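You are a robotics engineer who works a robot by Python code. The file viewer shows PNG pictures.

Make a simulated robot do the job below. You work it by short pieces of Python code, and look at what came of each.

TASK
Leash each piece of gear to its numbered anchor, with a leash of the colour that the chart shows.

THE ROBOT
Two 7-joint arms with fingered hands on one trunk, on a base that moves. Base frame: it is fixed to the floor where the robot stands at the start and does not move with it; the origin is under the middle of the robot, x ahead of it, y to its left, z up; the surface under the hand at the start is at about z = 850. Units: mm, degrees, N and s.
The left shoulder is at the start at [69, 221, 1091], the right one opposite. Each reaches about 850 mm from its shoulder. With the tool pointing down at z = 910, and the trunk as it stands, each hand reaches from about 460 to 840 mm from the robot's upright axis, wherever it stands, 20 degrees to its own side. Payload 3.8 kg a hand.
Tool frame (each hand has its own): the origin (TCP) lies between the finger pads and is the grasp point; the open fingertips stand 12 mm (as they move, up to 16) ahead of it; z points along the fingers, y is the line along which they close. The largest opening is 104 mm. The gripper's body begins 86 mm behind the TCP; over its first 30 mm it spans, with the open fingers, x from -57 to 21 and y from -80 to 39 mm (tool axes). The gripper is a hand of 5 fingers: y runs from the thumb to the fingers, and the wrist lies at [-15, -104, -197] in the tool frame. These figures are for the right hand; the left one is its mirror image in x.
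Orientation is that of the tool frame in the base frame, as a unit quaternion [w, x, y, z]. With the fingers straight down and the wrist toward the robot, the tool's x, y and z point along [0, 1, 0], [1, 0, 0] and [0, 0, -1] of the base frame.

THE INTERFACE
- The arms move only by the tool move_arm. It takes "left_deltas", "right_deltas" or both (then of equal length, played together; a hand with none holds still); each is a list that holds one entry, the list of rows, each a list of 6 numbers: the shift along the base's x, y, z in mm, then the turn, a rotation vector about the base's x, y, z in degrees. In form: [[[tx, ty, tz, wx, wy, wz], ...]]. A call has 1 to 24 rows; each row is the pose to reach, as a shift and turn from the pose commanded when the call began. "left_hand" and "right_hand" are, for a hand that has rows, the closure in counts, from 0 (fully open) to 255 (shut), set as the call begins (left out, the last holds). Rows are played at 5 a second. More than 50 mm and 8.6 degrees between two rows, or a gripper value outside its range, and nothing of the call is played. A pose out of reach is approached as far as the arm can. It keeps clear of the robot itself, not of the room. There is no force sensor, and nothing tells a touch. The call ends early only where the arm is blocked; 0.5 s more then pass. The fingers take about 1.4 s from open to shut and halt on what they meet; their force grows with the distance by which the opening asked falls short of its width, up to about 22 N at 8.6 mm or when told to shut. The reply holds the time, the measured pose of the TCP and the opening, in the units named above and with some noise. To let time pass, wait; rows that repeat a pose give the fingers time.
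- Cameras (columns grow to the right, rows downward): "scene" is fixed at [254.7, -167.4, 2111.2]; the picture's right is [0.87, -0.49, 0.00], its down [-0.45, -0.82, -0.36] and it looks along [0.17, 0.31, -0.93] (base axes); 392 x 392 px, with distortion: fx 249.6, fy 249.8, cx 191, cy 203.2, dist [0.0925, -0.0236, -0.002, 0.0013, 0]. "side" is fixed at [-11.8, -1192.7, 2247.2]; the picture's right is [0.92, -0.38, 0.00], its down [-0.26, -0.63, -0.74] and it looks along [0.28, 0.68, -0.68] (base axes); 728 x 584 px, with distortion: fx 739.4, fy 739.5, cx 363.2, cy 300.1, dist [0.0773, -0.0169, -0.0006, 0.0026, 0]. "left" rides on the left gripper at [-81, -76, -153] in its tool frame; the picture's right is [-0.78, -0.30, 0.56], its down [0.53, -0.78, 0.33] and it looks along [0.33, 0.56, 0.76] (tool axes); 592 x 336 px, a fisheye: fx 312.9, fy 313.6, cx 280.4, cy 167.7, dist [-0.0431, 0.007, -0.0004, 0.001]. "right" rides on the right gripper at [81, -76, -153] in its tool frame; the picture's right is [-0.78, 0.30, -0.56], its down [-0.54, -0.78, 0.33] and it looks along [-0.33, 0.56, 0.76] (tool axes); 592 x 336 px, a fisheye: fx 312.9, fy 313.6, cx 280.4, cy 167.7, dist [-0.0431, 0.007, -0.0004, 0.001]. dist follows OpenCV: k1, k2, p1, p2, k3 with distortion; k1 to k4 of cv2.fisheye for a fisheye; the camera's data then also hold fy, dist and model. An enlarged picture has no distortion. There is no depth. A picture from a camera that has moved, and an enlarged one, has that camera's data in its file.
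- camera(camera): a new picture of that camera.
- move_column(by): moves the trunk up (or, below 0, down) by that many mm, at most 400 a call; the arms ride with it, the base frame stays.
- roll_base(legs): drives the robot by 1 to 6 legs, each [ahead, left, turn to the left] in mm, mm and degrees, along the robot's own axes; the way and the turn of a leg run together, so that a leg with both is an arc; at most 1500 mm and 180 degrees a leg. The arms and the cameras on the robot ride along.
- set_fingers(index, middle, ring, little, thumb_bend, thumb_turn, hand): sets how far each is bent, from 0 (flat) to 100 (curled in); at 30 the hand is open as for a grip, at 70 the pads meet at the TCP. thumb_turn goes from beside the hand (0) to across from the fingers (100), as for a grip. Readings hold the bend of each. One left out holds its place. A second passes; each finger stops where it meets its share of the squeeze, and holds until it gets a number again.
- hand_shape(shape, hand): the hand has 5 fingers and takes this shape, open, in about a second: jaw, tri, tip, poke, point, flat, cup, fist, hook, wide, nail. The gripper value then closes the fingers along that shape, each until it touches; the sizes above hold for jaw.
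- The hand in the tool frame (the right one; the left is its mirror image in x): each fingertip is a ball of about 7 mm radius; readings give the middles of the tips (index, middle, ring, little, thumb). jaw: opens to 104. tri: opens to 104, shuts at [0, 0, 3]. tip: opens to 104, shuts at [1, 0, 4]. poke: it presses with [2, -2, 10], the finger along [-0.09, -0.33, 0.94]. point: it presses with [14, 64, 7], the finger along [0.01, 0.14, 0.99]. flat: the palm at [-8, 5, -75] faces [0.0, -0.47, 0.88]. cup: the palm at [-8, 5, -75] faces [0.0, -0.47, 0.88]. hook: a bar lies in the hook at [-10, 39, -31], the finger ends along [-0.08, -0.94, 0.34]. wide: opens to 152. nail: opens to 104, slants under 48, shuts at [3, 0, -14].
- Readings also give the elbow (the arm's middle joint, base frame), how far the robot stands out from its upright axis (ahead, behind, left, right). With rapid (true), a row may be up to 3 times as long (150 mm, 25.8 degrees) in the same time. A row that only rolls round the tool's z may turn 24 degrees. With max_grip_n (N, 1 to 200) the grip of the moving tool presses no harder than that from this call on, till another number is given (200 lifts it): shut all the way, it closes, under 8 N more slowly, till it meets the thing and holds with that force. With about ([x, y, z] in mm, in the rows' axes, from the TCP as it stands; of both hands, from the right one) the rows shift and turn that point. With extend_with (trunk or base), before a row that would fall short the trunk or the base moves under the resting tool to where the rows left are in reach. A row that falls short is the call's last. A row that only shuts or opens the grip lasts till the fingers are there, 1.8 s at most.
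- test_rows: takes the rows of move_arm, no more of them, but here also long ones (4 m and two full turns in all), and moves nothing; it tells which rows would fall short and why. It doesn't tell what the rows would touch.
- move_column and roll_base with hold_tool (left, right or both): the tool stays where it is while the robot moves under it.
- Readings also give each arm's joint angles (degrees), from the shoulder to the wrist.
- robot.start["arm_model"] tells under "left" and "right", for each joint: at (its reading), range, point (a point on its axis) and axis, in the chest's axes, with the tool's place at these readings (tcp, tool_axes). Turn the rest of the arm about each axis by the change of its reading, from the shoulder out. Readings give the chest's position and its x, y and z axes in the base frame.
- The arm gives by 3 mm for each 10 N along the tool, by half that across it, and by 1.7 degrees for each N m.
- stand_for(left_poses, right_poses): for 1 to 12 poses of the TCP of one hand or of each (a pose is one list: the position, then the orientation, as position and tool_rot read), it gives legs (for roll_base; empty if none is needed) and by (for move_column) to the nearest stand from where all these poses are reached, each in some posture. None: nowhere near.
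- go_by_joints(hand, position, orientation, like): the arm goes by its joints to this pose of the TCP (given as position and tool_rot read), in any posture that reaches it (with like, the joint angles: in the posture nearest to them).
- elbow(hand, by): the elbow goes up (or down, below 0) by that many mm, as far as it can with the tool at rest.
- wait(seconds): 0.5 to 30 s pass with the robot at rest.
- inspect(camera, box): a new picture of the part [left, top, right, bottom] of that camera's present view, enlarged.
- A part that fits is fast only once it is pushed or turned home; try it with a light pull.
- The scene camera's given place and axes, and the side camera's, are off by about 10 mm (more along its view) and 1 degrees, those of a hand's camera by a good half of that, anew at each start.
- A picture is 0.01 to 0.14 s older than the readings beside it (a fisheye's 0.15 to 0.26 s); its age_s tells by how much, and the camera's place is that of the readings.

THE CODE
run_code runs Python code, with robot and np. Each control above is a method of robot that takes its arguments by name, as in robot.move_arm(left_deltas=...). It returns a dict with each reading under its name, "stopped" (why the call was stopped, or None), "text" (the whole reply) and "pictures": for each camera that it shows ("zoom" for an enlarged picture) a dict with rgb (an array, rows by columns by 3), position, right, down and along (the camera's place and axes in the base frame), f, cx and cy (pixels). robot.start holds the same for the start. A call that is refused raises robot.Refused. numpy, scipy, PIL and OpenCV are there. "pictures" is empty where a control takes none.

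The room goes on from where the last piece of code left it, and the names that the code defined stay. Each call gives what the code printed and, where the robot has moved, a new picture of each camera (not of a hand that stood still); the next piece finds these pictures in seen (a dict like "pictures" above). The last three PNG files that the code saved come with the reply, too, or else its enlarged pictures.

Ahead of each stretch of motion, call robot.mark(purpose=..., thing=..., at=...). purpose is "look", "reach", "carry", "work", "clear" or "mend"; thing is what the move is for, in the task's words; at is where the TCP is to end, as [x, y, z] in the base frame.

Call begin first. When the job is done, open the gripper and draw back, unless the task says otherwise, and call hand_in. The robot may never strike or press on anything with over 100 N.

Request:
begin()

```text
The code runs in /workdir/runs/start0.
time: 0.0
left_position: [358.3, 476.1, 1111.3]
left_tool_rot: [0.0, 0.708, 0.707, 0.001]
left_grip_width: 103.6
left_shape: jaw
left_bend: [30.0, 30.0, 30.0, 30.0, 30.0, 97.0]
left_fingertips: [[-5.9, 57.9, 2.7], [10.6, 59.3, 3.6], [27.5, 60.7, 0.0], [42.7, 57.5, -18.4], [-0.2, -59.0, 1.9]]
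left_joint angles: [11.1, 72.4, 58.0, 112.9, 84.0, -112.5, 8.4]
left_elbow: [82.5, 508.4, 1027.6]
right_position: [504.0, 56.1, 1112.2]
right_tool_rot: [0.0, 0.707, 0.707, 0.001]
right_grip_width: 103.6
right_shape: jaw
right_bend: [30.0, 30.0, 30.0, 30.0, 30.0, 97.0]
right_fingertips: [[5.5, 58.2, 3.4], [-10.8, 59.4, 4.1], [-27.7, 58.8, -0.5], [-43.6, 57.5, -19.5], [-0.2, -58.6, 2.1]]
right_joint angles: [114.2, 11.2, -66.3, 91.8, -114.9, 107.6, -108.5]
right_elbow: [351.1, -251.9, 1162.2]
trunk travel left (down, up): [-175.0, 281.0]
robot x, y, heading: [-1.7, 0.3, -0.0]
stands out: [580.0, 316.0, 567.0, 319.0]
chest position: [30.2, 0.8, 1099.8]
chest axes: [[0.9785, 0.0, -0.2062], [0.0, 1.0, -0.0001], [0.2062, 0.0001, 0.9785]]
at 0 s; pictures: scene, right, left, side
```

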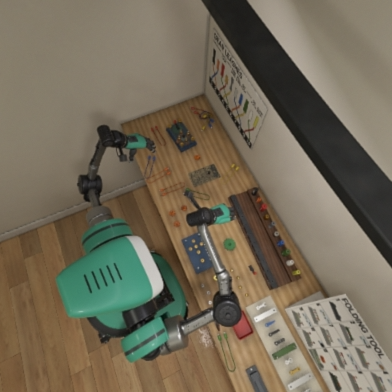

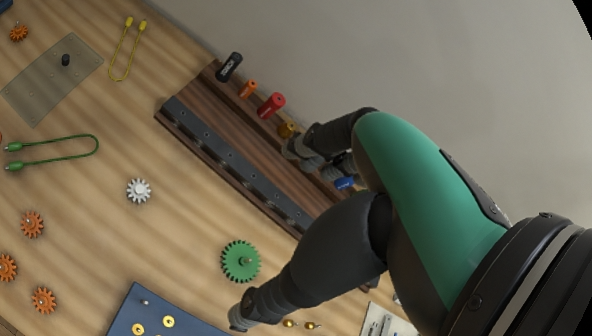

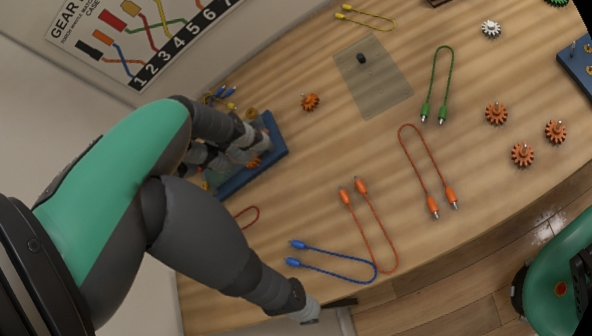

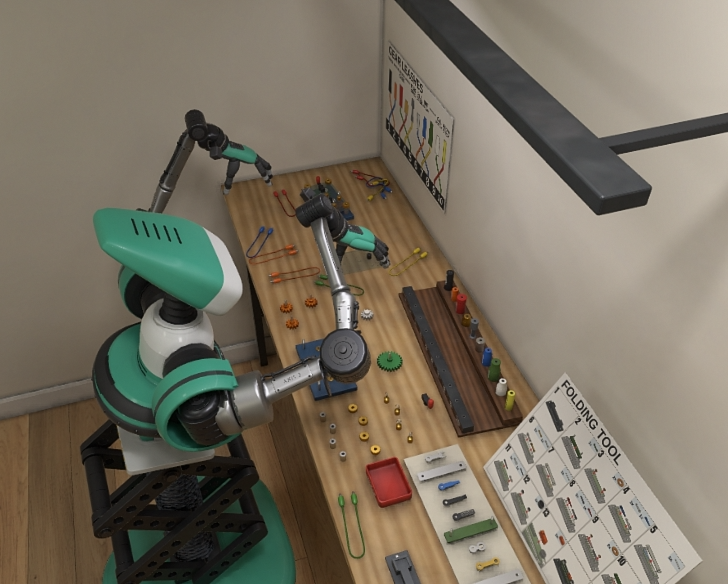

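```python
from PIL import Image
import cv2
print(robot.start.keys())
def save(pic,name,scale=1):
    im=Image.fromarray(np.asarray(pic['rgb']).astype('uint8'))
    if scale!=1: im=im.resize((int(im.width*scale),int(im.height*scale)),Image.LANCZOS)
    im.save(name)
r=robot.inspect(camera='side',box=[370,30,490,220]); z1=r['pictures']['zoom']; print(r['text']); print({k:v for k,v in z1.items() if k!='rgb'}, z1['rgb'].shape)
save(z1,'chart_side.png')
r=robot.inspect(camera='side',box=[385,255,545,445]); z2=r['pictures']['zoom']; save(z2,'rack_side.png')
r=robot.inspect(camera='scene',box=[195,20,285,160]); z3=r['pictures']['zoom']; save(z3,'chart_scene.png')
```

```text
dict_keys(['stopped', 'text', 'time', 'left_position', 'left_tool_rot', 'left_grip_width', 'left_shape', 'left_bend', 'left_fingertips', 'left_joint angles', 'left_elbow', 'right_position', 'right_tool_rot', 'right_grip_width', 'right_shape', 'right_bend', 'right_fingertips', 'right_joint angles', 'right_elbow', 'trunk travel left (down, up)', 'robot x, y, heading', 'stands out', 'chest position', 'chest axes', 'pictures', 'arm_model'])
3.10 times; it has an f, cx and cy of its own
{'position': array([  -11.8, -1192.7,  2247.2]), 'right': array([ 0.9235, -0.3836,  0.    ]), 'down': array([-0.2598, -0.6255, -0.7357]), 'along': array([ 0.2822,  0.6794, -0.6773]), 'f': 2291.6, 'cx': 158.4, 'cy': 828.2, 'age_s': 0.095} (581, 728, 3)
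at 0 s; pictures: chart_side.png, rack_side.png, chart_scene.png
```

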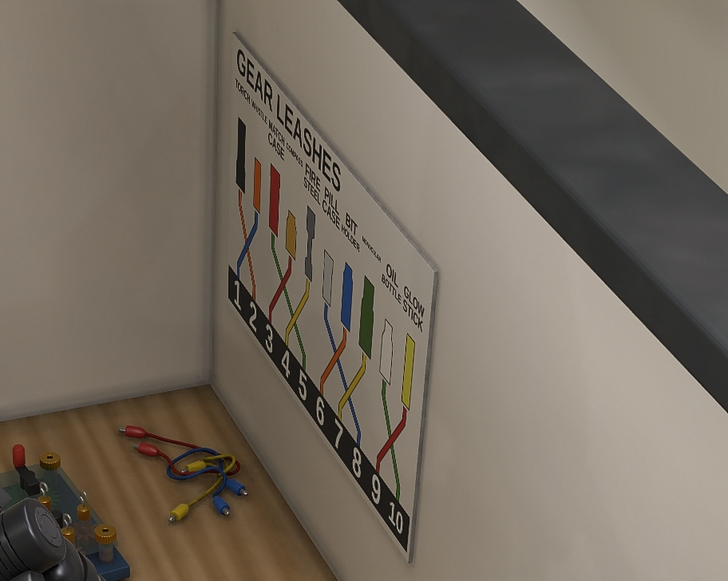

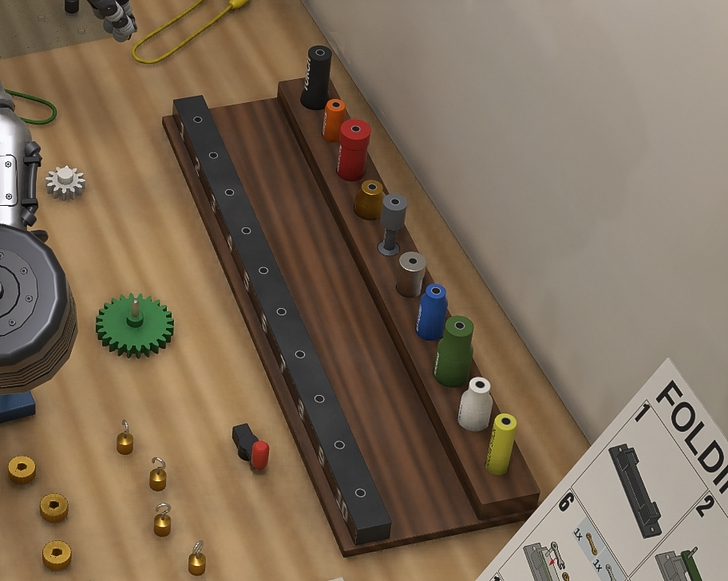

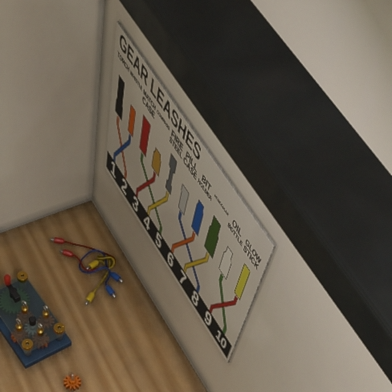

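```python
r=robot.inspect(camera='side',box=[375,70,465,215]); z1=r['pictures']['zoom']; print(r['text'],z1['rgb'].shape)
save(z1,'chart_side.png',1.6)
r=robot.inspect(camera='side',box=[230,160,430,320]); z2=r['pictures']['zoom']; save(z2,'a.png',1.5)
r=robot.inspect(camera='side',box=[290,370,540,584]); z3=r['pictures']['zoom']; save(z3,'b.png',1.5)
```

```text
4.05 times; it has an f, cx and cy of its own (581, 728, 3)
at 0 s; pictures: chart_side.png, a.png, b.png
```

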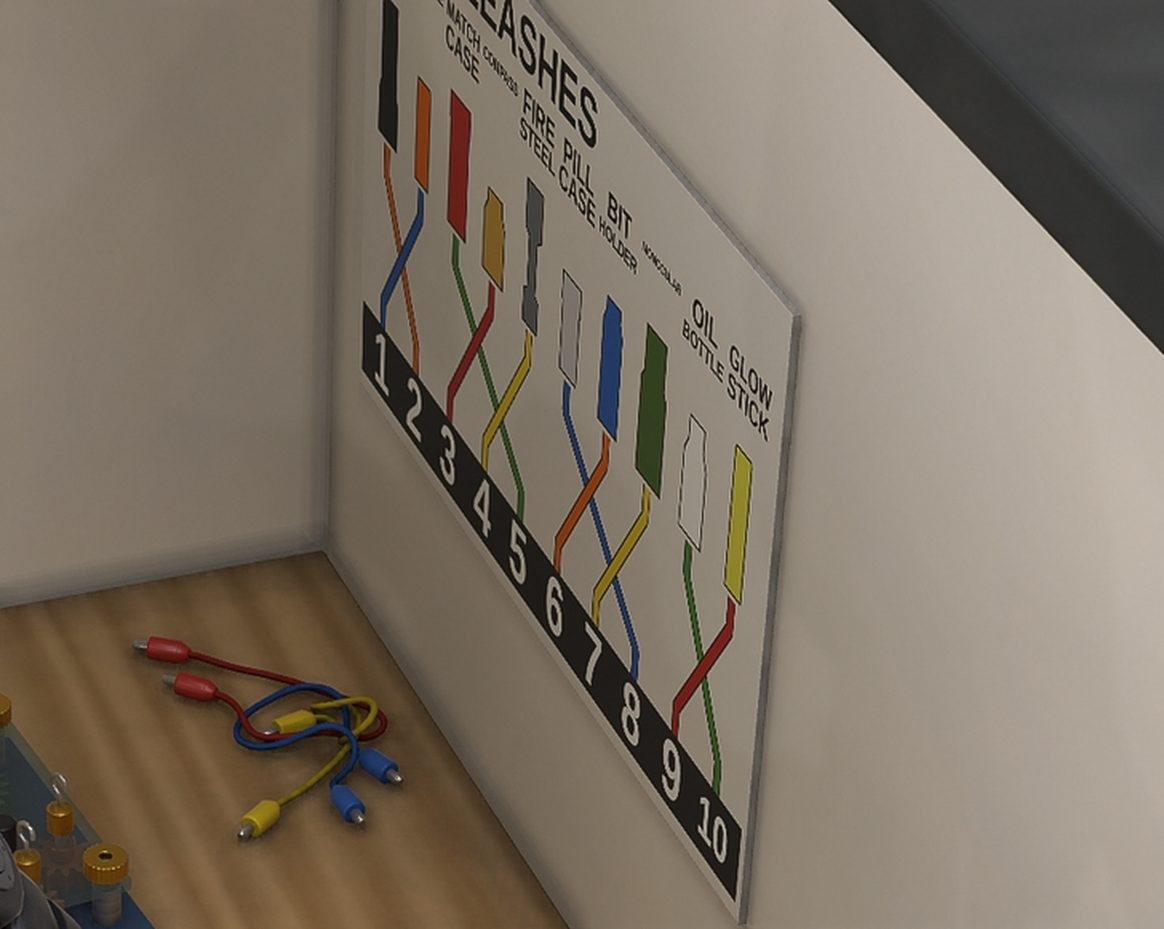

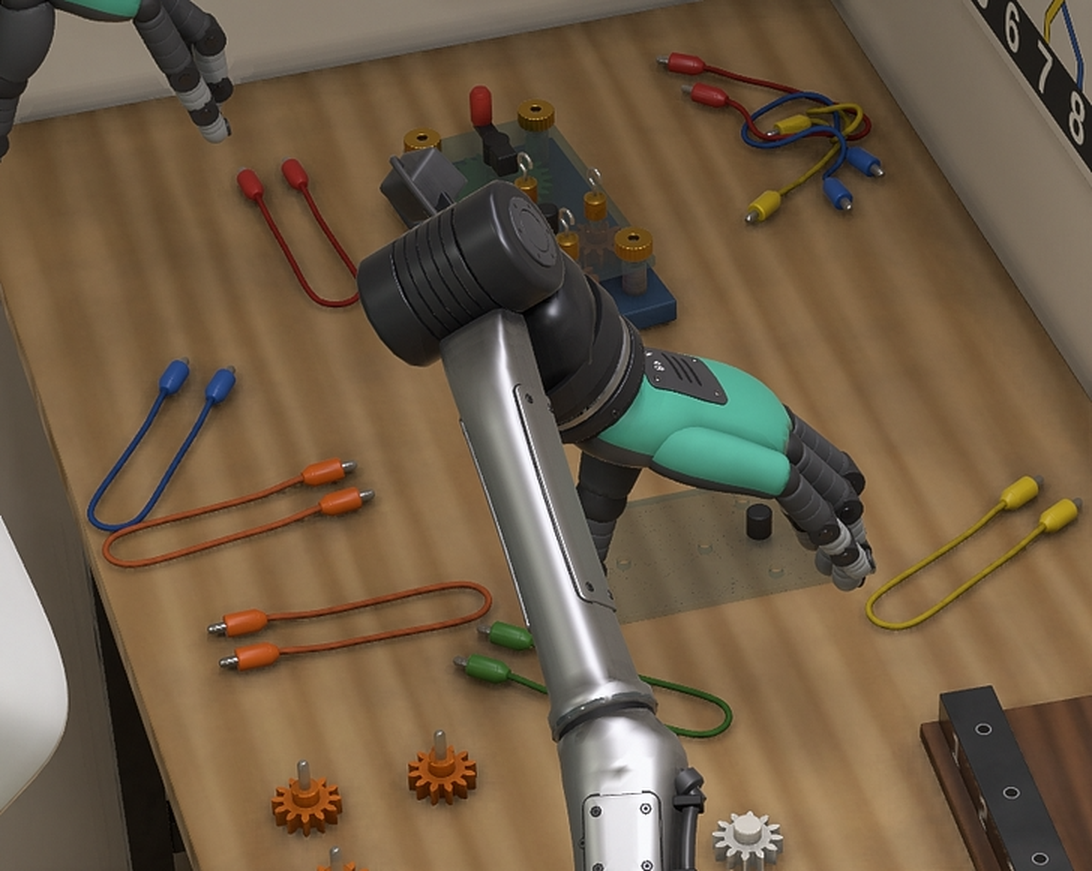

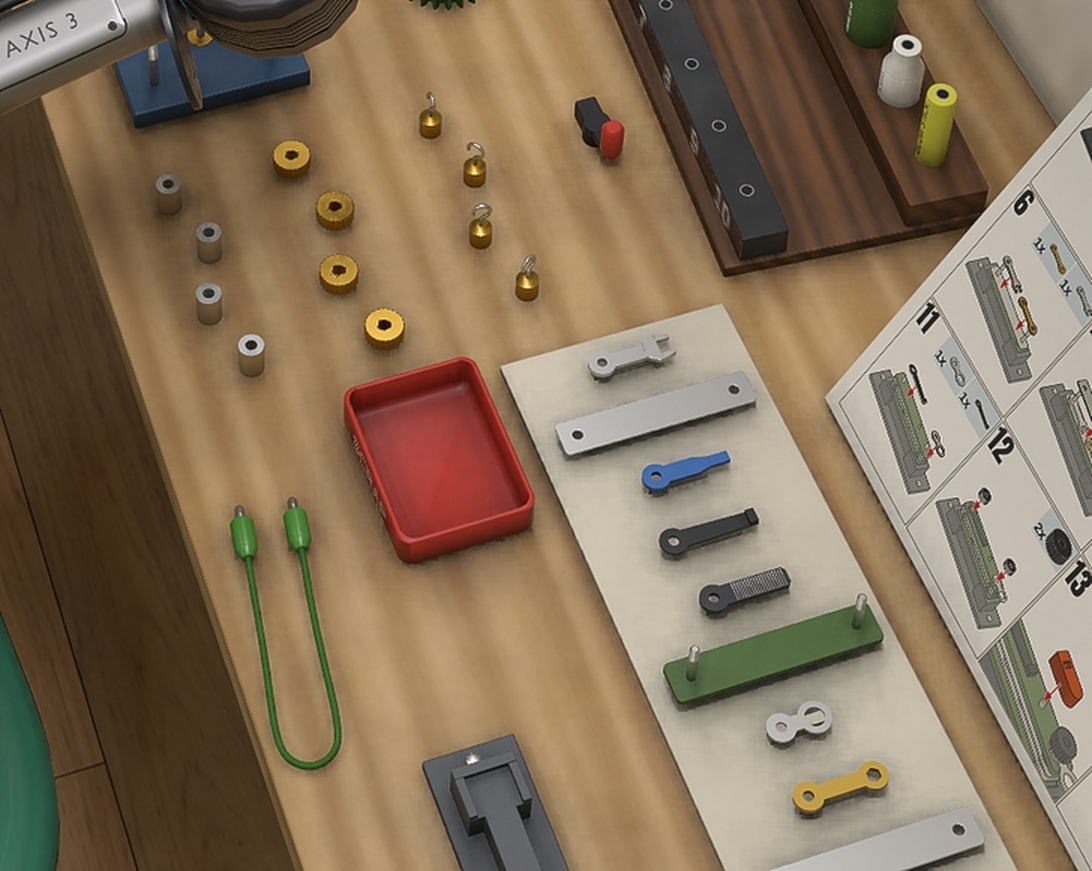

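```python
import time, pickle, json
print(json.dumps(robot.start['arm_model'],default=lambda o:o.tolist() if hasattr(o,'tolist') else str(o)))
for c in ['scene','side','left','right']:
    print(c,{k:v for k,v in robot.start['pictures'][c].items() if k!='rgb'})
PICS={}
def zoom(cam,box,name,scale=1):
    r=robot.inspect(camera=cam,box=[int(b) for b in box]); z=r['pictures']['zoom']; z['cam']=cam
    PICS[name]=z
    save(z,name+'.png',scale)
    return z
z=zoom('right',[140,40,340,240],'r0a',2);print(z['rgb'].shape,{k:v for k,v in z.items() if k!='rgb'})
z=zoom('left',[400,160,490,230],'l0a',2);print(z['rgb'].shape,{k:v for k,v in z.items() if k!='rgb'})
z=zoom('right',[0,120,100,180],'r0b',2);print(z['rgb'].shape,{k:v for k,v in z.items() if k!='rgb'})
```

```text
{"left": {"at": [11.13, 72.39, 57.97, 112.94, 83.97, -112.48, 8.42], "range": [[-66.0, 170.0], [-23.0, 147.0], [-147.0, 147.0], [2.0, 144.0], [-164.0, 164.0], [-115.0, 115.0], [-172.0, 172.0]], "point": [[39.7, 151.9, 0.2], [39.7, 220.9, 0.2], [44.8, 304.5, -25.7], [67.5, 506.9, -59.9], [106.1, 521.6, 41.0], [175.8, 491.4, 250.7], [217.3, 491.3, 214.6]], "axis": [[0.0, -1.0, -0.0001], [0.9811, 0.0, 0.1933], [-0.0585, -0.9532, 0.2967], [0.9295, -0.1604, -0.3321], [-0.3125, 0.1355, -0.9402], [-0.0971, -0.9891, -0.1103], [-0.7536, 0.0007, 0.6573]], "slides": [false, false, false, false, false, false, false], "tcp": [318.7, 476.2, 79.2], "tool_axes": [[0.0009, 1.0, 0.0], [0.9785, -0.0009, 0.2063], [0.2063, -0.0002, -0.9785]]}, "right": {"at": [114.17, 11.2, -66.32, 91.79, -114.85, 107.65, -108.45], "range": [[-66.0, 170.0], [-23.0, 147.0], [-147.0, 147.0], [2.0, 144.0], [-164.0, 164.0], [-115.0, 115.0], [-172.0, 172.0]], "point": [[39.7, -152.2, 0.2], [39.7, -221.3, 0.2], [118.1, -238.3, 35.4], [300.9, -251.4, 130.5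], [324.2, -161.5, 187.6], [317.5, 40.1, 282.7], [358.9, 40.1, 246.6]], "axis": [[0.0, -1.0, -0.0001], [0.4096, 0.0001, -0.9123], [0.8949, -0.1942, 0.4018], [-0.4463, -0.3942, 0.8034], [-0.0302, 0.9039, 0.4267], [-0.624, 0.3164, -0.7145], [0.7533, 0.0003, -0.6577]], "slides": [false, false, false, false, false, false, false], "tcp": [460.3, 55.2, 111.2], "tool_axes": [[-0.0002, 1.0, 0.0002], [0.9786, 0.0002, 0.2058], [0.2058, 0.0002, -0.9786]]}}
scene {'position': array([ 254.7, -167.4, 2111.2]), 'right': array([ 0.8739, -0.4862,  0.    ]), 'down': array([-0.4542, -0.8164, -0.3565]), 'along': array([ 0.1733,  0.3115, -0.9343]), 'f': 249.6, 'cx': 191.0, 'cy': 203.2, 'fy': 249.8, 'dist': array([ 0.0925, -0.0236, -0.002 ,  0.0013,  0.    ]), 'model': 'radial', 'age_s': 0.063}
side {'position': array([  -11.8, -1192.7,  2247.2]), 'right': array([ 0.9235, -0.3836,  0.    ]), 'down': array([-0.2598, -0.6255, -0.7357]), 'along': array([ 0.2822,  0.6794, -0.6773]), 'f': 739.4, 'cx': 363.2, 'cy': 300.1, 'fy': 739.5, 'dist': array([ 0.0773, -0.0169, -0.0006,  0.0026,  0.    ]), 'model': 'radial', 'age_s': 0.095}
left {'position': array([ 281. ,  396.3, 1263.7]), 'right': array([-0.2964, -0.7763, -0.5563]), 'down': array([-0.7758,  0.5354, -0.3338]), 'along': array([ 0.557 ,  0.3325, -0.7611]), 'f': 312.9, 'cx': 280.4, 'cy': 167.7, 'fy': 313.6, 'dist': array([-0.0431,  0.007 , -0.0004,  0.001 ]), 'model': 'fisheye', 'age_s': 0.225}
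right {'position': array([ 427.8,  136.7, 1265.3]), 'right': array([ 0.2969, -0.7759,  0.5565]), 'down': array([-0.7767, -0.5353, -0.3319]), 'along': array([ 0.5555, -0.3337, -0.7617]), 'f': 312.9, 'cx': 280.4, 'cy': 167.7, 'fy': 313.6, 'dist': array([-0.0431,  0.007 , -0.0004,  0.001 ]), 'model': 'fisheye', 'age_s': 0.206}
(592, 592, 3) {'position': array([ 427.8,  136.7, 1265.3]), 'right': array([ 0.2969, -0.7759,  0.5565]), 'down': array([-0.7767, -0.5353, -0.3319]), 'along': array([ 0.5555, -0.3337, -0.7617]), 'f': 810.4, 'cx': 424.3, 'cy': 384.7, 'age_s': 0.206, 'cam': 'right'}
(592, 592, 3) {'position': array([ 281. ,  396.3, 1263.7]), 'right': array([-0.2964, -0.7763, -0.5563]), 'down': array([-0.7758,  0.5354, -0.3338]), 'along': array([ 0.557 ,  0.3325, -0.7611]), 'f': 1394.8, 'cx': -564.8, 'cy': 145.3, 'age_s': 0.225, 'cam': 'left'}
(592, 592, 3) {'position': array([ 427.8,  136.7, 1265.3]), 'right': array([ 0.2969, -0.7759,  0.5565]), 'down': array([-0.7767, -0.5353, -0.3319]), 'along': array([ 0.5555, -0.3337, -0.7617]), 'f': 863.8, 'cx': 1163.8, 'cy': 369.5, 'age_s': 0.206, 'cam': 'right'}
at 0 s; pictures: r0a.png, l0a.png, r0b.png
```

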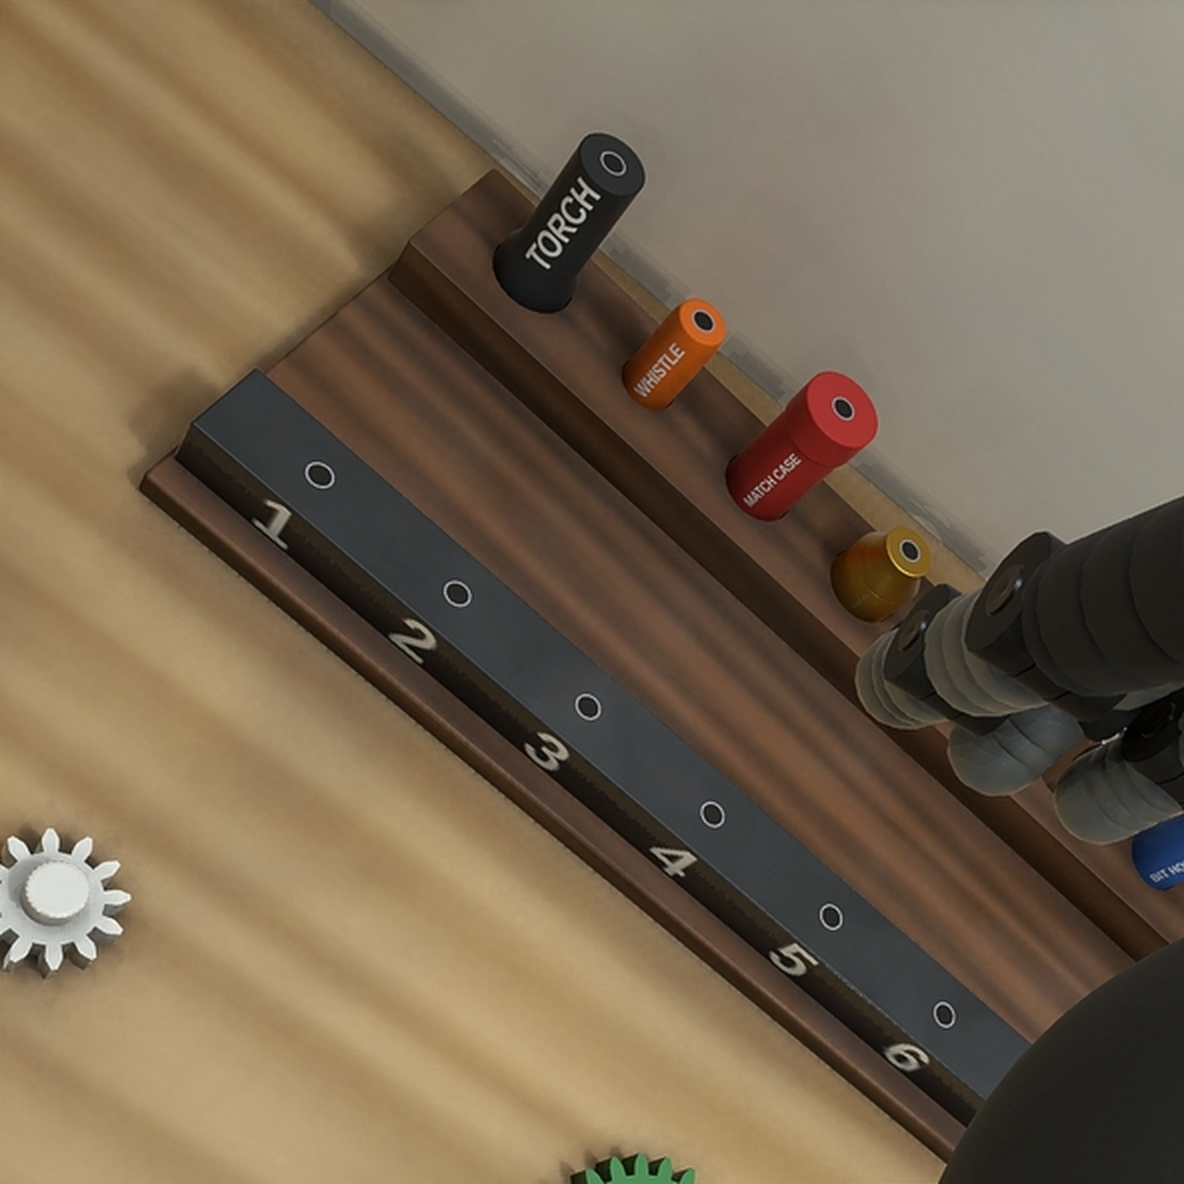

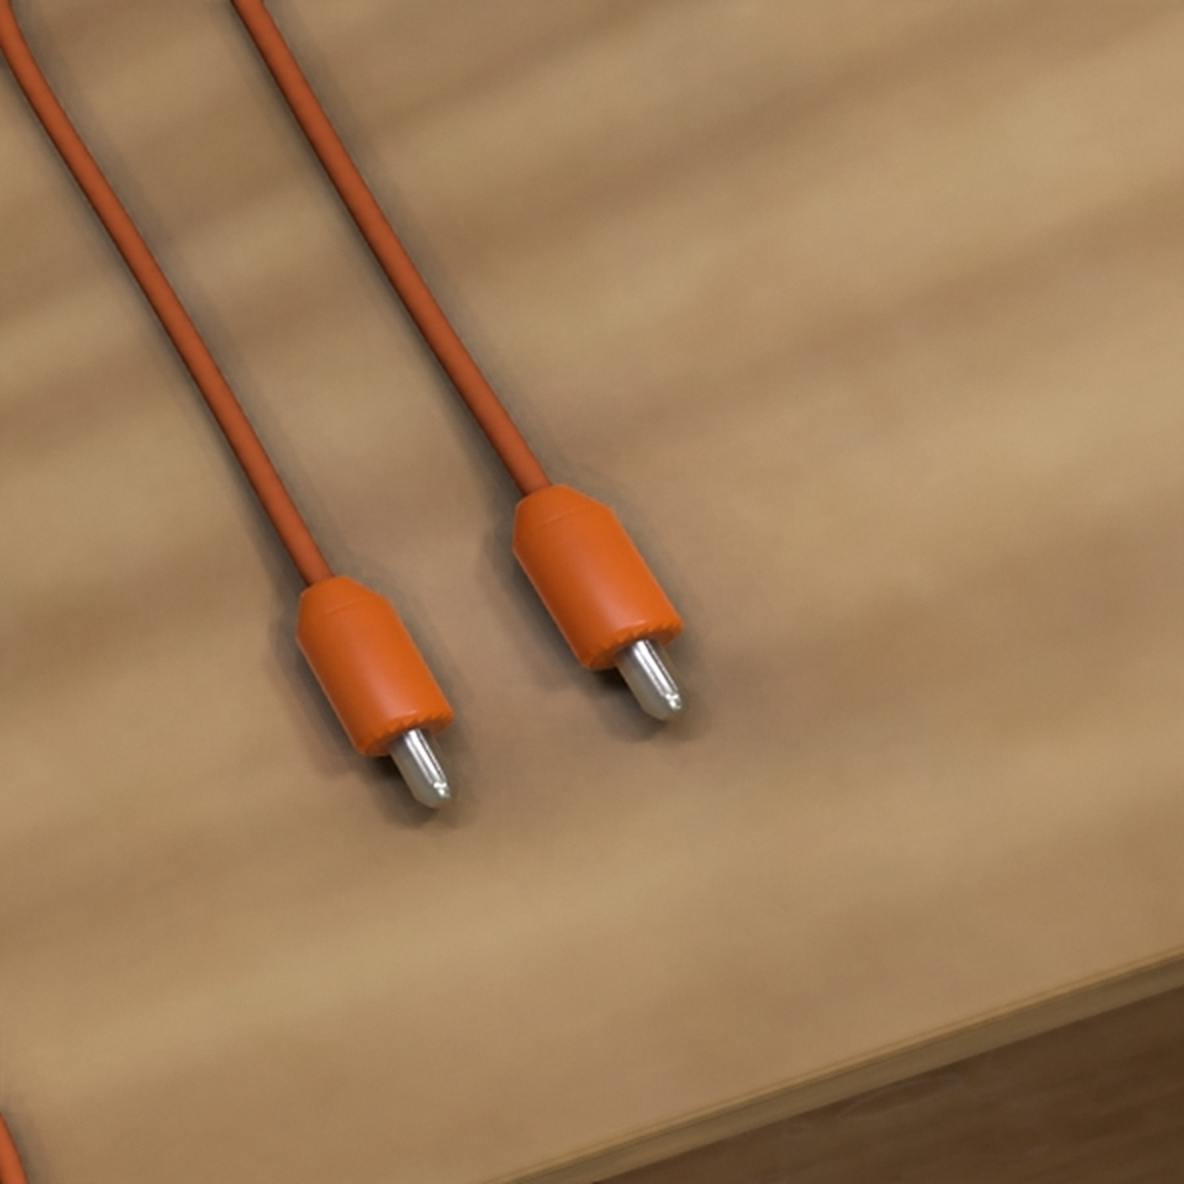

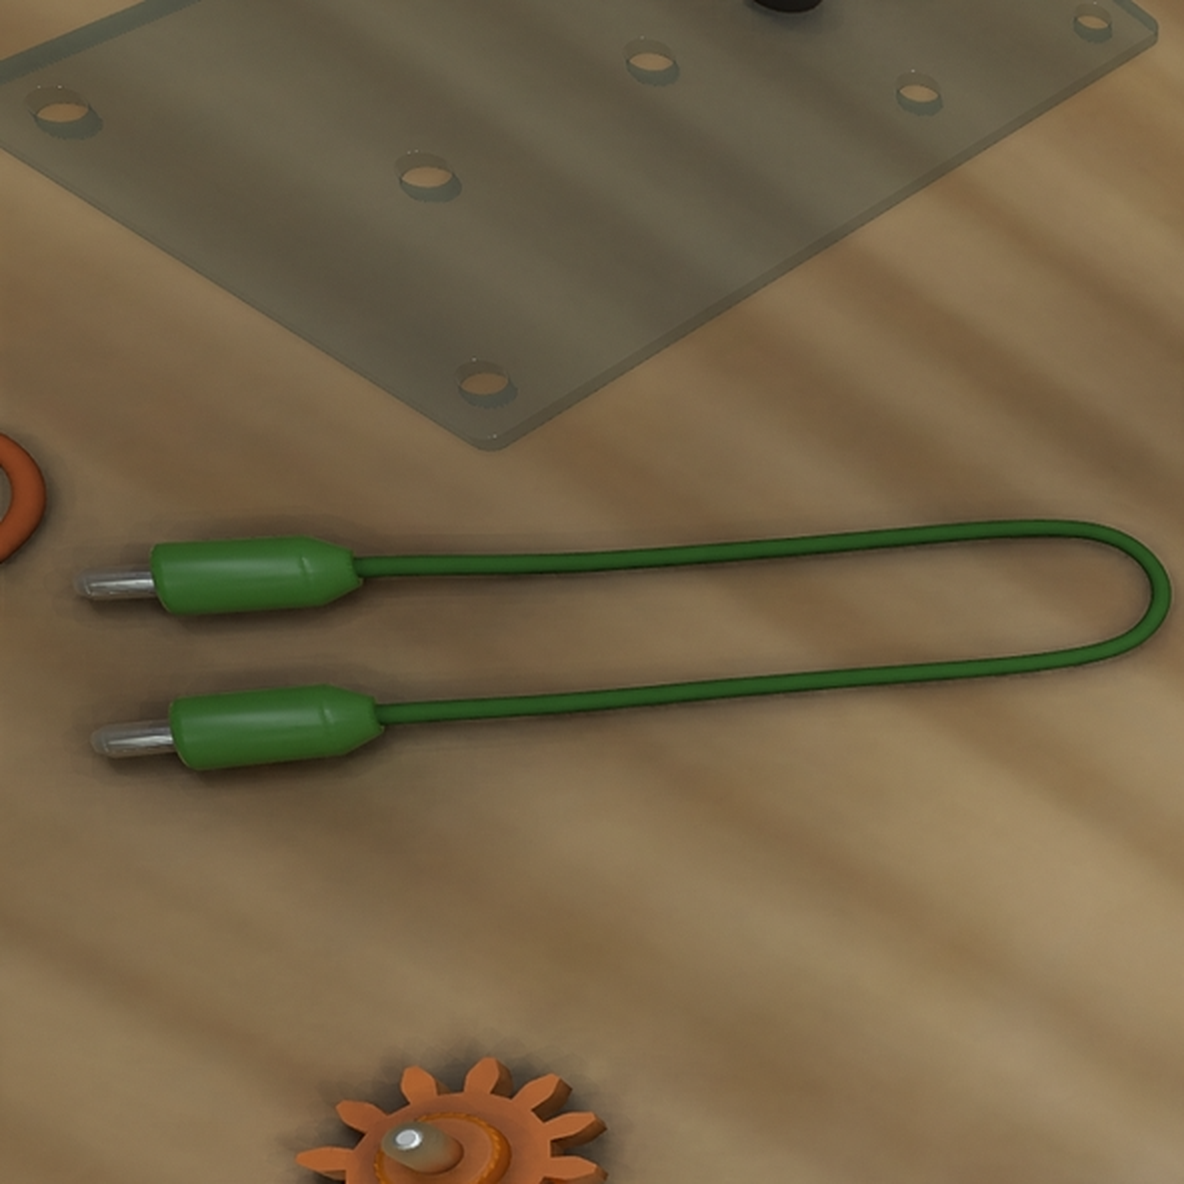

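```python
z=zoom('side',[392,262,492,360],'s_rackA',1.5);print(z['rgb'].shape,z['f'])
z=zoom('side',[430,335,530,433],'s_rackB',1.5);print(z['rgb'].shape,z['f'])
z=zoom('scene',[215,183,325,293],'c_rack',2.5);print(z['rgb'].shape,z['f'])
```

```text
(581, 728, 3) 4386.7
(581, 728, 3) 4397.7
(392, 392, 3) 897.8
at 0 s; pictures: s_rackA.png, s_rackB.png, c_rack.png
```

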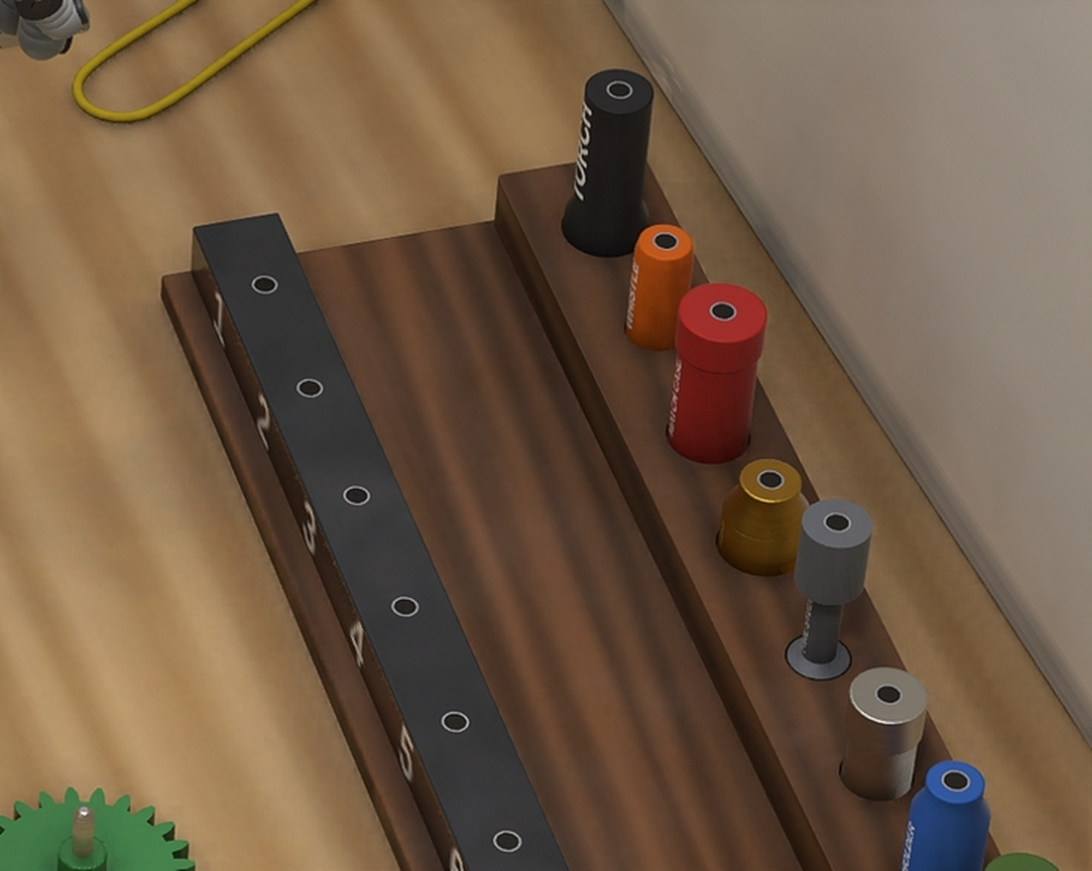

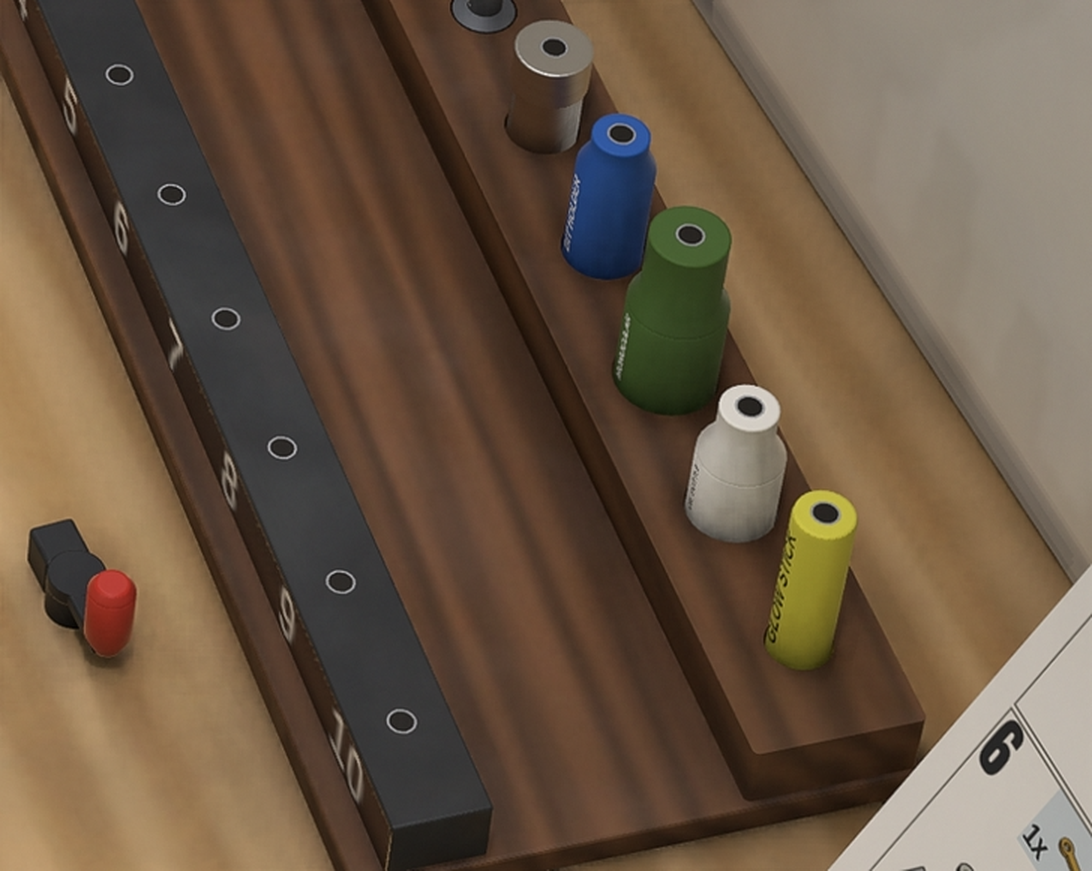

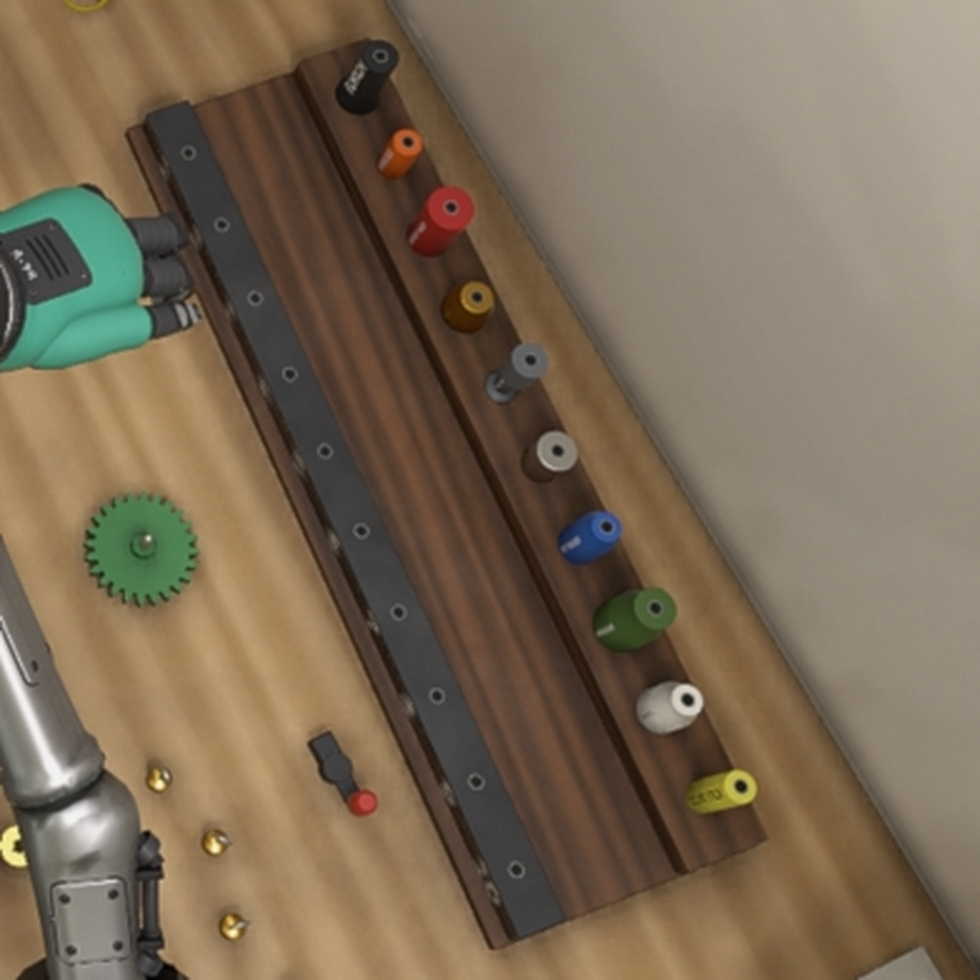

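```python
lib = r'''
import numpy as np, cv2
from PIL import Image, ImageDraw
from scipy.spatial.transform import Rotation as Rot, Slerp
from scipy.optimize import least_squares, minimize
from scipy.ndimage import map_coordinates, gaussian_filter
def unit(v):
    v=np.asarray(v,float); return v/np.linalg.norm(v)
def orth(M):
    u,s,vt=np.linalg.svd(M); return u@vt
def camR(p): return orth(np.array([p['right'],p['down'],p['along']]).T)
def q2R(q): return Rot.from_quat([q[1],q[2],q[3],q[0]]).as_matrix()
def R2q(R):
    q=Rot.from_matrix(R).as_quat(); return [float(q[3]),float(q[0]),float(q[1]),float(q[2])]
def rv(v): return Rot.from_rotvec(np.radians(v)).as_matrix()
def R2v(R): return np.degrees(Rot.from_matrix(R).as_rotvec())
CAL={c:np.zeros(6) for c in ['scene','side','left','right']}   # shift, turn in the camera's own axes
def pose(p,cal=None):
    c=(cal or CAL)[p['cam']]; R=camR(p); C=np.array(p['position'],float)+R@c[:3]; R=R@rv(c[3:])
    if 'fix' in p:
        C=C+p['fix'][:3]; R=rv(p['fix'][3:])@R
    return C,R
def projCR(p,C,R,X):
    Y=(np.asarray(X,float)-C)@R; x=Y[...,0]/Y[...,2]; y=Y[...,1]/Y[...,2]
    if 'dist' in p:
        d=p['dist']
        if p['model']=='fisheye':
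            r=np.hypot(Y[...,0],Y[...,1])+1e-12; t=np.arctan2(r,Y[...,2]); td=t*(1+d[0]*t**2+d[1]*t**4+d[2]*t**6+d[3]*t**8); x=Y[...,0]/r*td; y=Y[...,1]/r*td
        else:
            r2=x*x+y*y; k=1+d[0]*r2+d[1]*r2**2+d[4]*r2**3
            x,y=x*k+2*d[2]*x*y+d[3]*(r2+2*x*x), y*k+d[2]*(r2+2*y*y)+2*d[3]*x*y
        return np.stack([p['f']*x+p['cx'],p['fy']*y+p['cy']],-1)
    return np.stack([p['f']*x+p['cx'],p['f']*y+p['cy']],-1)
def proj(p,X,cal=None):
    C,R=pose(p,cal); return projCR(p,C,R,X)
def rayc(p,uv):
    u,v=uv
    if 'dist' in p:
        K=np.array([[p['f'],0,p['cx']],[0,p['fy'],p['cy']],[0,0,1.]]); pt=np.array([[[u,v]]],float)
        xy=(cv2.fisheye.undistortPoints(pt,K,np.array(p['dist'],float)) if p['model']=='fisheye' else cv2.undistortPoints(pt,K,np.array(p['dist'],float)))[0,0]
    else: xy=[(u-p['cx'])/p['f'],(v-p['cy'])/p['f']]
    return unit([xy[0],xy[1],1])
def ray(p,uv,cal=None):
    C,R=pose(p,cal); return C,R@rayc(p,uv)
def onz(p,uv,z):
    C,d=ray(p,uv); return C+d*(z-C[2])/d[2]
def tri(obs):
    A=np.zeros((3,3));b=np.zeros(3);rs=[]
    for p,uv in obs:
        C,d=ray(p,uv); M=np.eye(3)-np.outer(d,d); A+=M;b+=M@C; rs.append((C,M))
    X=np.linalg.solve(A,b); return X,[float(np.linalg.norm(M@(X-C))) for C,M in rs]
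def samp(p,uv,order=1):
    im=np.asarray(p['rgb'],float)
    return np.stack([map_coordinates(im[...,k],[uv[...,1],uv[...,0]],order=order,mode='constant',cval=0) for k in range(3)],-1)
def ringfit(p,X,rin=3.2,search=2.5):
    """centre of a level socket ring near X, as a pixel"""
    g=np.asarray(p['rgb'],float).sum(-1); C,R=pose(p)
    a=np.linspace(0,2*np.pi,48,endpoint=False); e=np.stack([np.cos(a),np.sin(a),0*a],-1)
    def sc(d,r):
        c=np.array(X,float)+[d[0],d[1],0]
        o=projCR(p,C,R,c+e*(r+0.35)); i=projCR(p,C,R,c+e*(r-0.35))
        df=map_coordinates(g,[o[:,1],o[:,0]],order=1)-map_coordinates(g,[i[:,1],i[:,0]],order=1)
        return np.mean(np.sign(df)*np.sqrt(abs(df)))
    gs=np.arange(-search,search+.01,0.25)
    best=max(((sc((x,y),rin),x,y) for x in gs for y in gs))
    r=minimize(lambda v:-sc(v[:2],v[2]),[best[1],best[2],rin],method='Nelder-Mead',options=dict(xatol=.005,fatol=1e-4,initial_simplex=np.array([best[1],best[2],rin])+np.vstack([np.zeros(3),np.eye(3)*.2])))
    c=np.array(X,float)+[r.x[0],r.x[1],0]
    return projCR(p,C,R,c),r.x[2],-r.fun
'''
open('lib.py','w').write(lib); exec(lib)
for c in ['scene','side','left','right']:
    PICS['start_'+c]=dict(robot.start['pictures'][c],cam=c)
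OBS={}  # name -> list of (picname, uv)
def add(pic,scale,d):
    for k,uv in d.items():
        OBS.setdefault(k,{})[pic]=(np.array(uv,float)+.5)/scale-.5
add('s_rackA',1.5,dict(A1=(264,284),A2=(309,388),A3=(356,495),A4=(404,606),A5=(454,721),A6=(506,841),G1=(619,89),G2=(665,240),G3=(722,311),G4=(770,479),G5=(837,522),G6=(888,694),G7=(954,780)))
add('s_rackB',1.5,dict(A5=(119,74),A6=(171,194),A7=(226,318),A8=(282,447),A9=(340,581),A10=(401,720),G6=(553,47),G7=(620,133),G8=(689,234),G9=(749,406),G10=(825,512)))
add('c_rack',2.5,dict(A1=(188,152),A2=(221,224),A3=(255,298),A4=(290,374),A5=(324,451),A6=(361,530),A7=(398,611),A8=(437,695),A9=(476,781),A10=(516,869),G1=(380,55),G2=(408,142),G3=(451,207),G4=(477,297),G5=(530,360),G6=(557,451),G7=(606,526),G8=(655,608),G9=(688,699),G10=(740,787)))
add('r0a',2,dict(A1=(319,474),A2=(457,593),A3=(588,706),A4=(712,813),A5=(831,916),A6=(944,1014),G1=(612,162),G2=(703,320),G3=(843,409),G4=(909,551)))
P={}
for k in OBS:
    X,e=tri([(PICS[n],uv) for n,uv in OBS[k].items()]); P[k]=X; print(k,X.round(1),np.round(e,1))
```

```text
A1 [686.5 145.2 887.2] [3.3 4.5 1.7]
A2 [679.6  98.6 886.2] [3.3 4.3 1.2]
A3 [672.7  51.8 885.4] [3.2 4.  0.8]
A4 [665.8   4.9 884.4] [3.3 3.8 0.5]
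A5 [657.8 -41.8 883.7] [2.3 2.1 3.9 0.6]
A6 [650.9 -88.9 882.8] [2.4 2.2 3.9 0.7]
G1 [795.2 129.  940.9] [2.7 4.4 3.3]
G2 [788.   81.8 920.8] [2.5 4.3 2.8]
G3 [781.   35.  933.8] [2.4 4.1 2.6]
G4 [774.  -12.1 909.4] [2.2 3.8 2.2]
G5 [766.4 -60.1 939.9] [2.4 2.4]
G6 [ 758.6 -107.1  916.6] [1.4 1.6 3. ]
G7 [ 751.8 -153.7  929.6] [1.5 1.4 2.9]
A7 [ 645.  -136.   881.5] [2.7 2.7]
A8 [ 637.7 -183.6  881.2] [2.7 2.7]
A9 [ 630.3 -230.8  880.6] [2.5 2.5]
A10 [ 623.1 -278.1  879.9] [2.3 2.3]
G8 [ 745.1 -201.4  939.4] [1.9 1.9]
G9 [ 738.7 -248.4  922.1] [2. 2.]
G10 [ 730.8 -296.1  934. ] [1.3 1.3]
at 0 s; pictures: none, as the robot has not moved
```

```python
z=zoom('side',[235,218,355,314],'s_L1',1.5)
z=zoom('side',[295,160,415,256],'s_L2',1.5)
z=zoom('side',[340,150,410,220],'s_L3',1.5)
```

```text
at 0 s; pictures: s_L1.png, s_L2.png, s_L3.png
```

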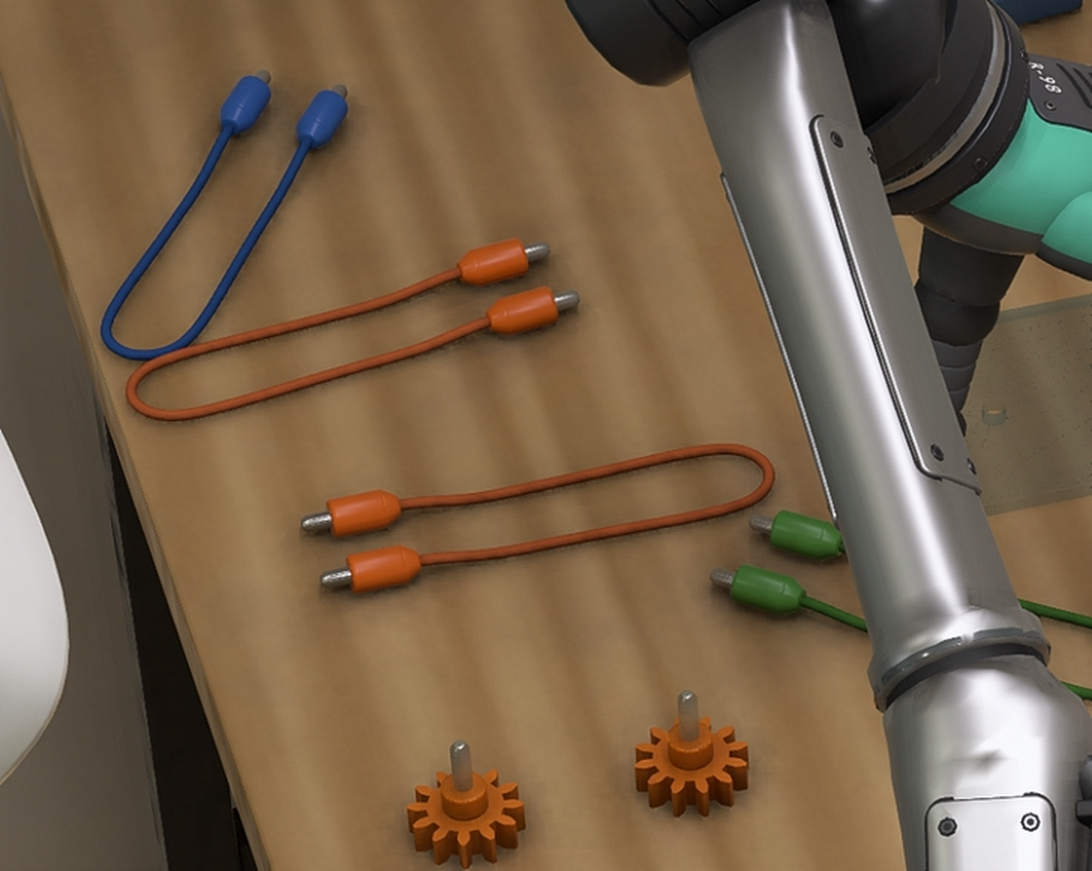

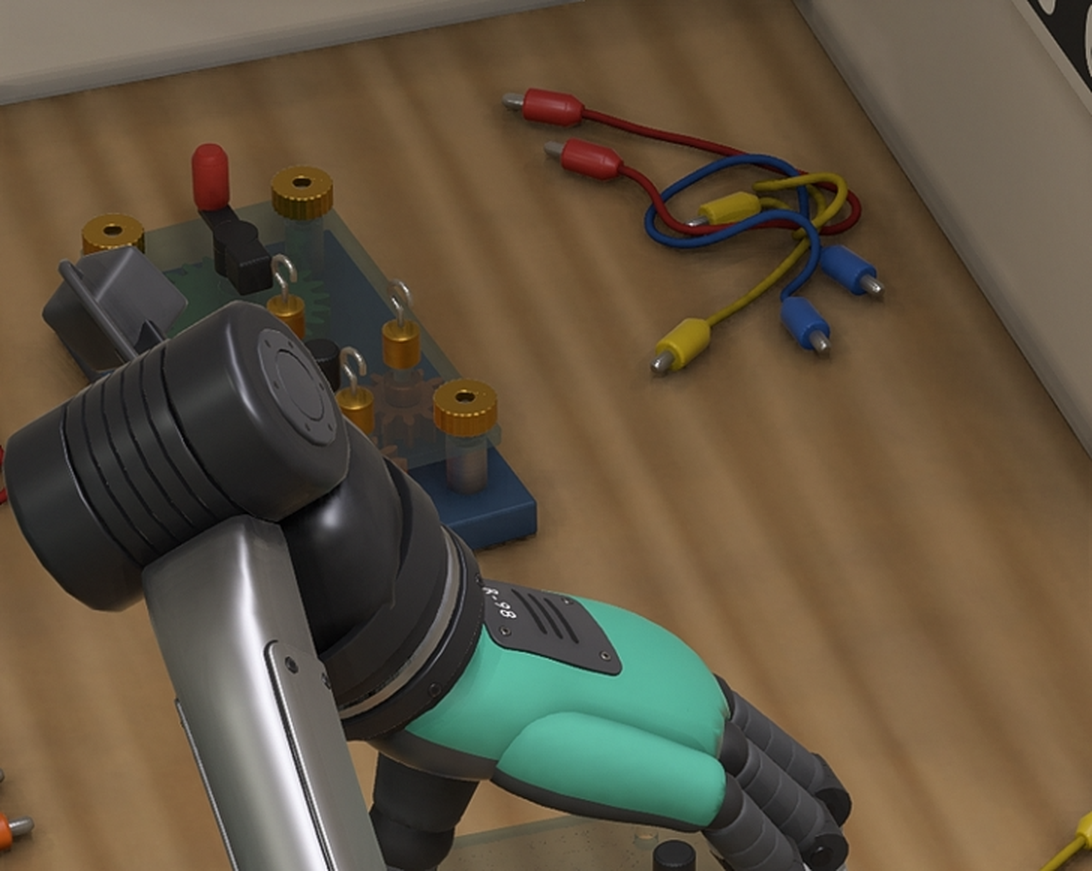

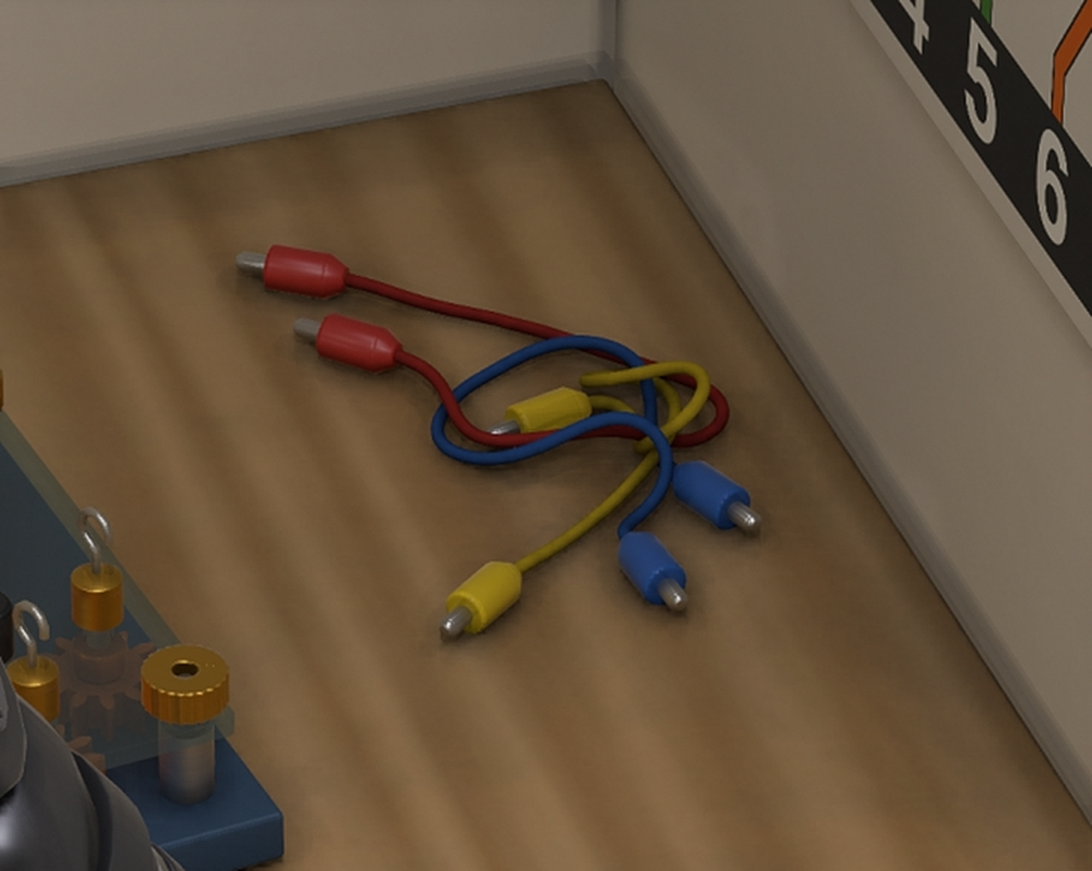

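```python
z=zoom('left',[390,20,580,190],'l_1',2)
z=zoom('left',[270,160,420,300],'l_2',2)
z=zoom('scene',[135,95,245,205],'c_L',2.5)
```

```text
at 0 s; pictures: l_1.png, l_2.png, c_L.png
```

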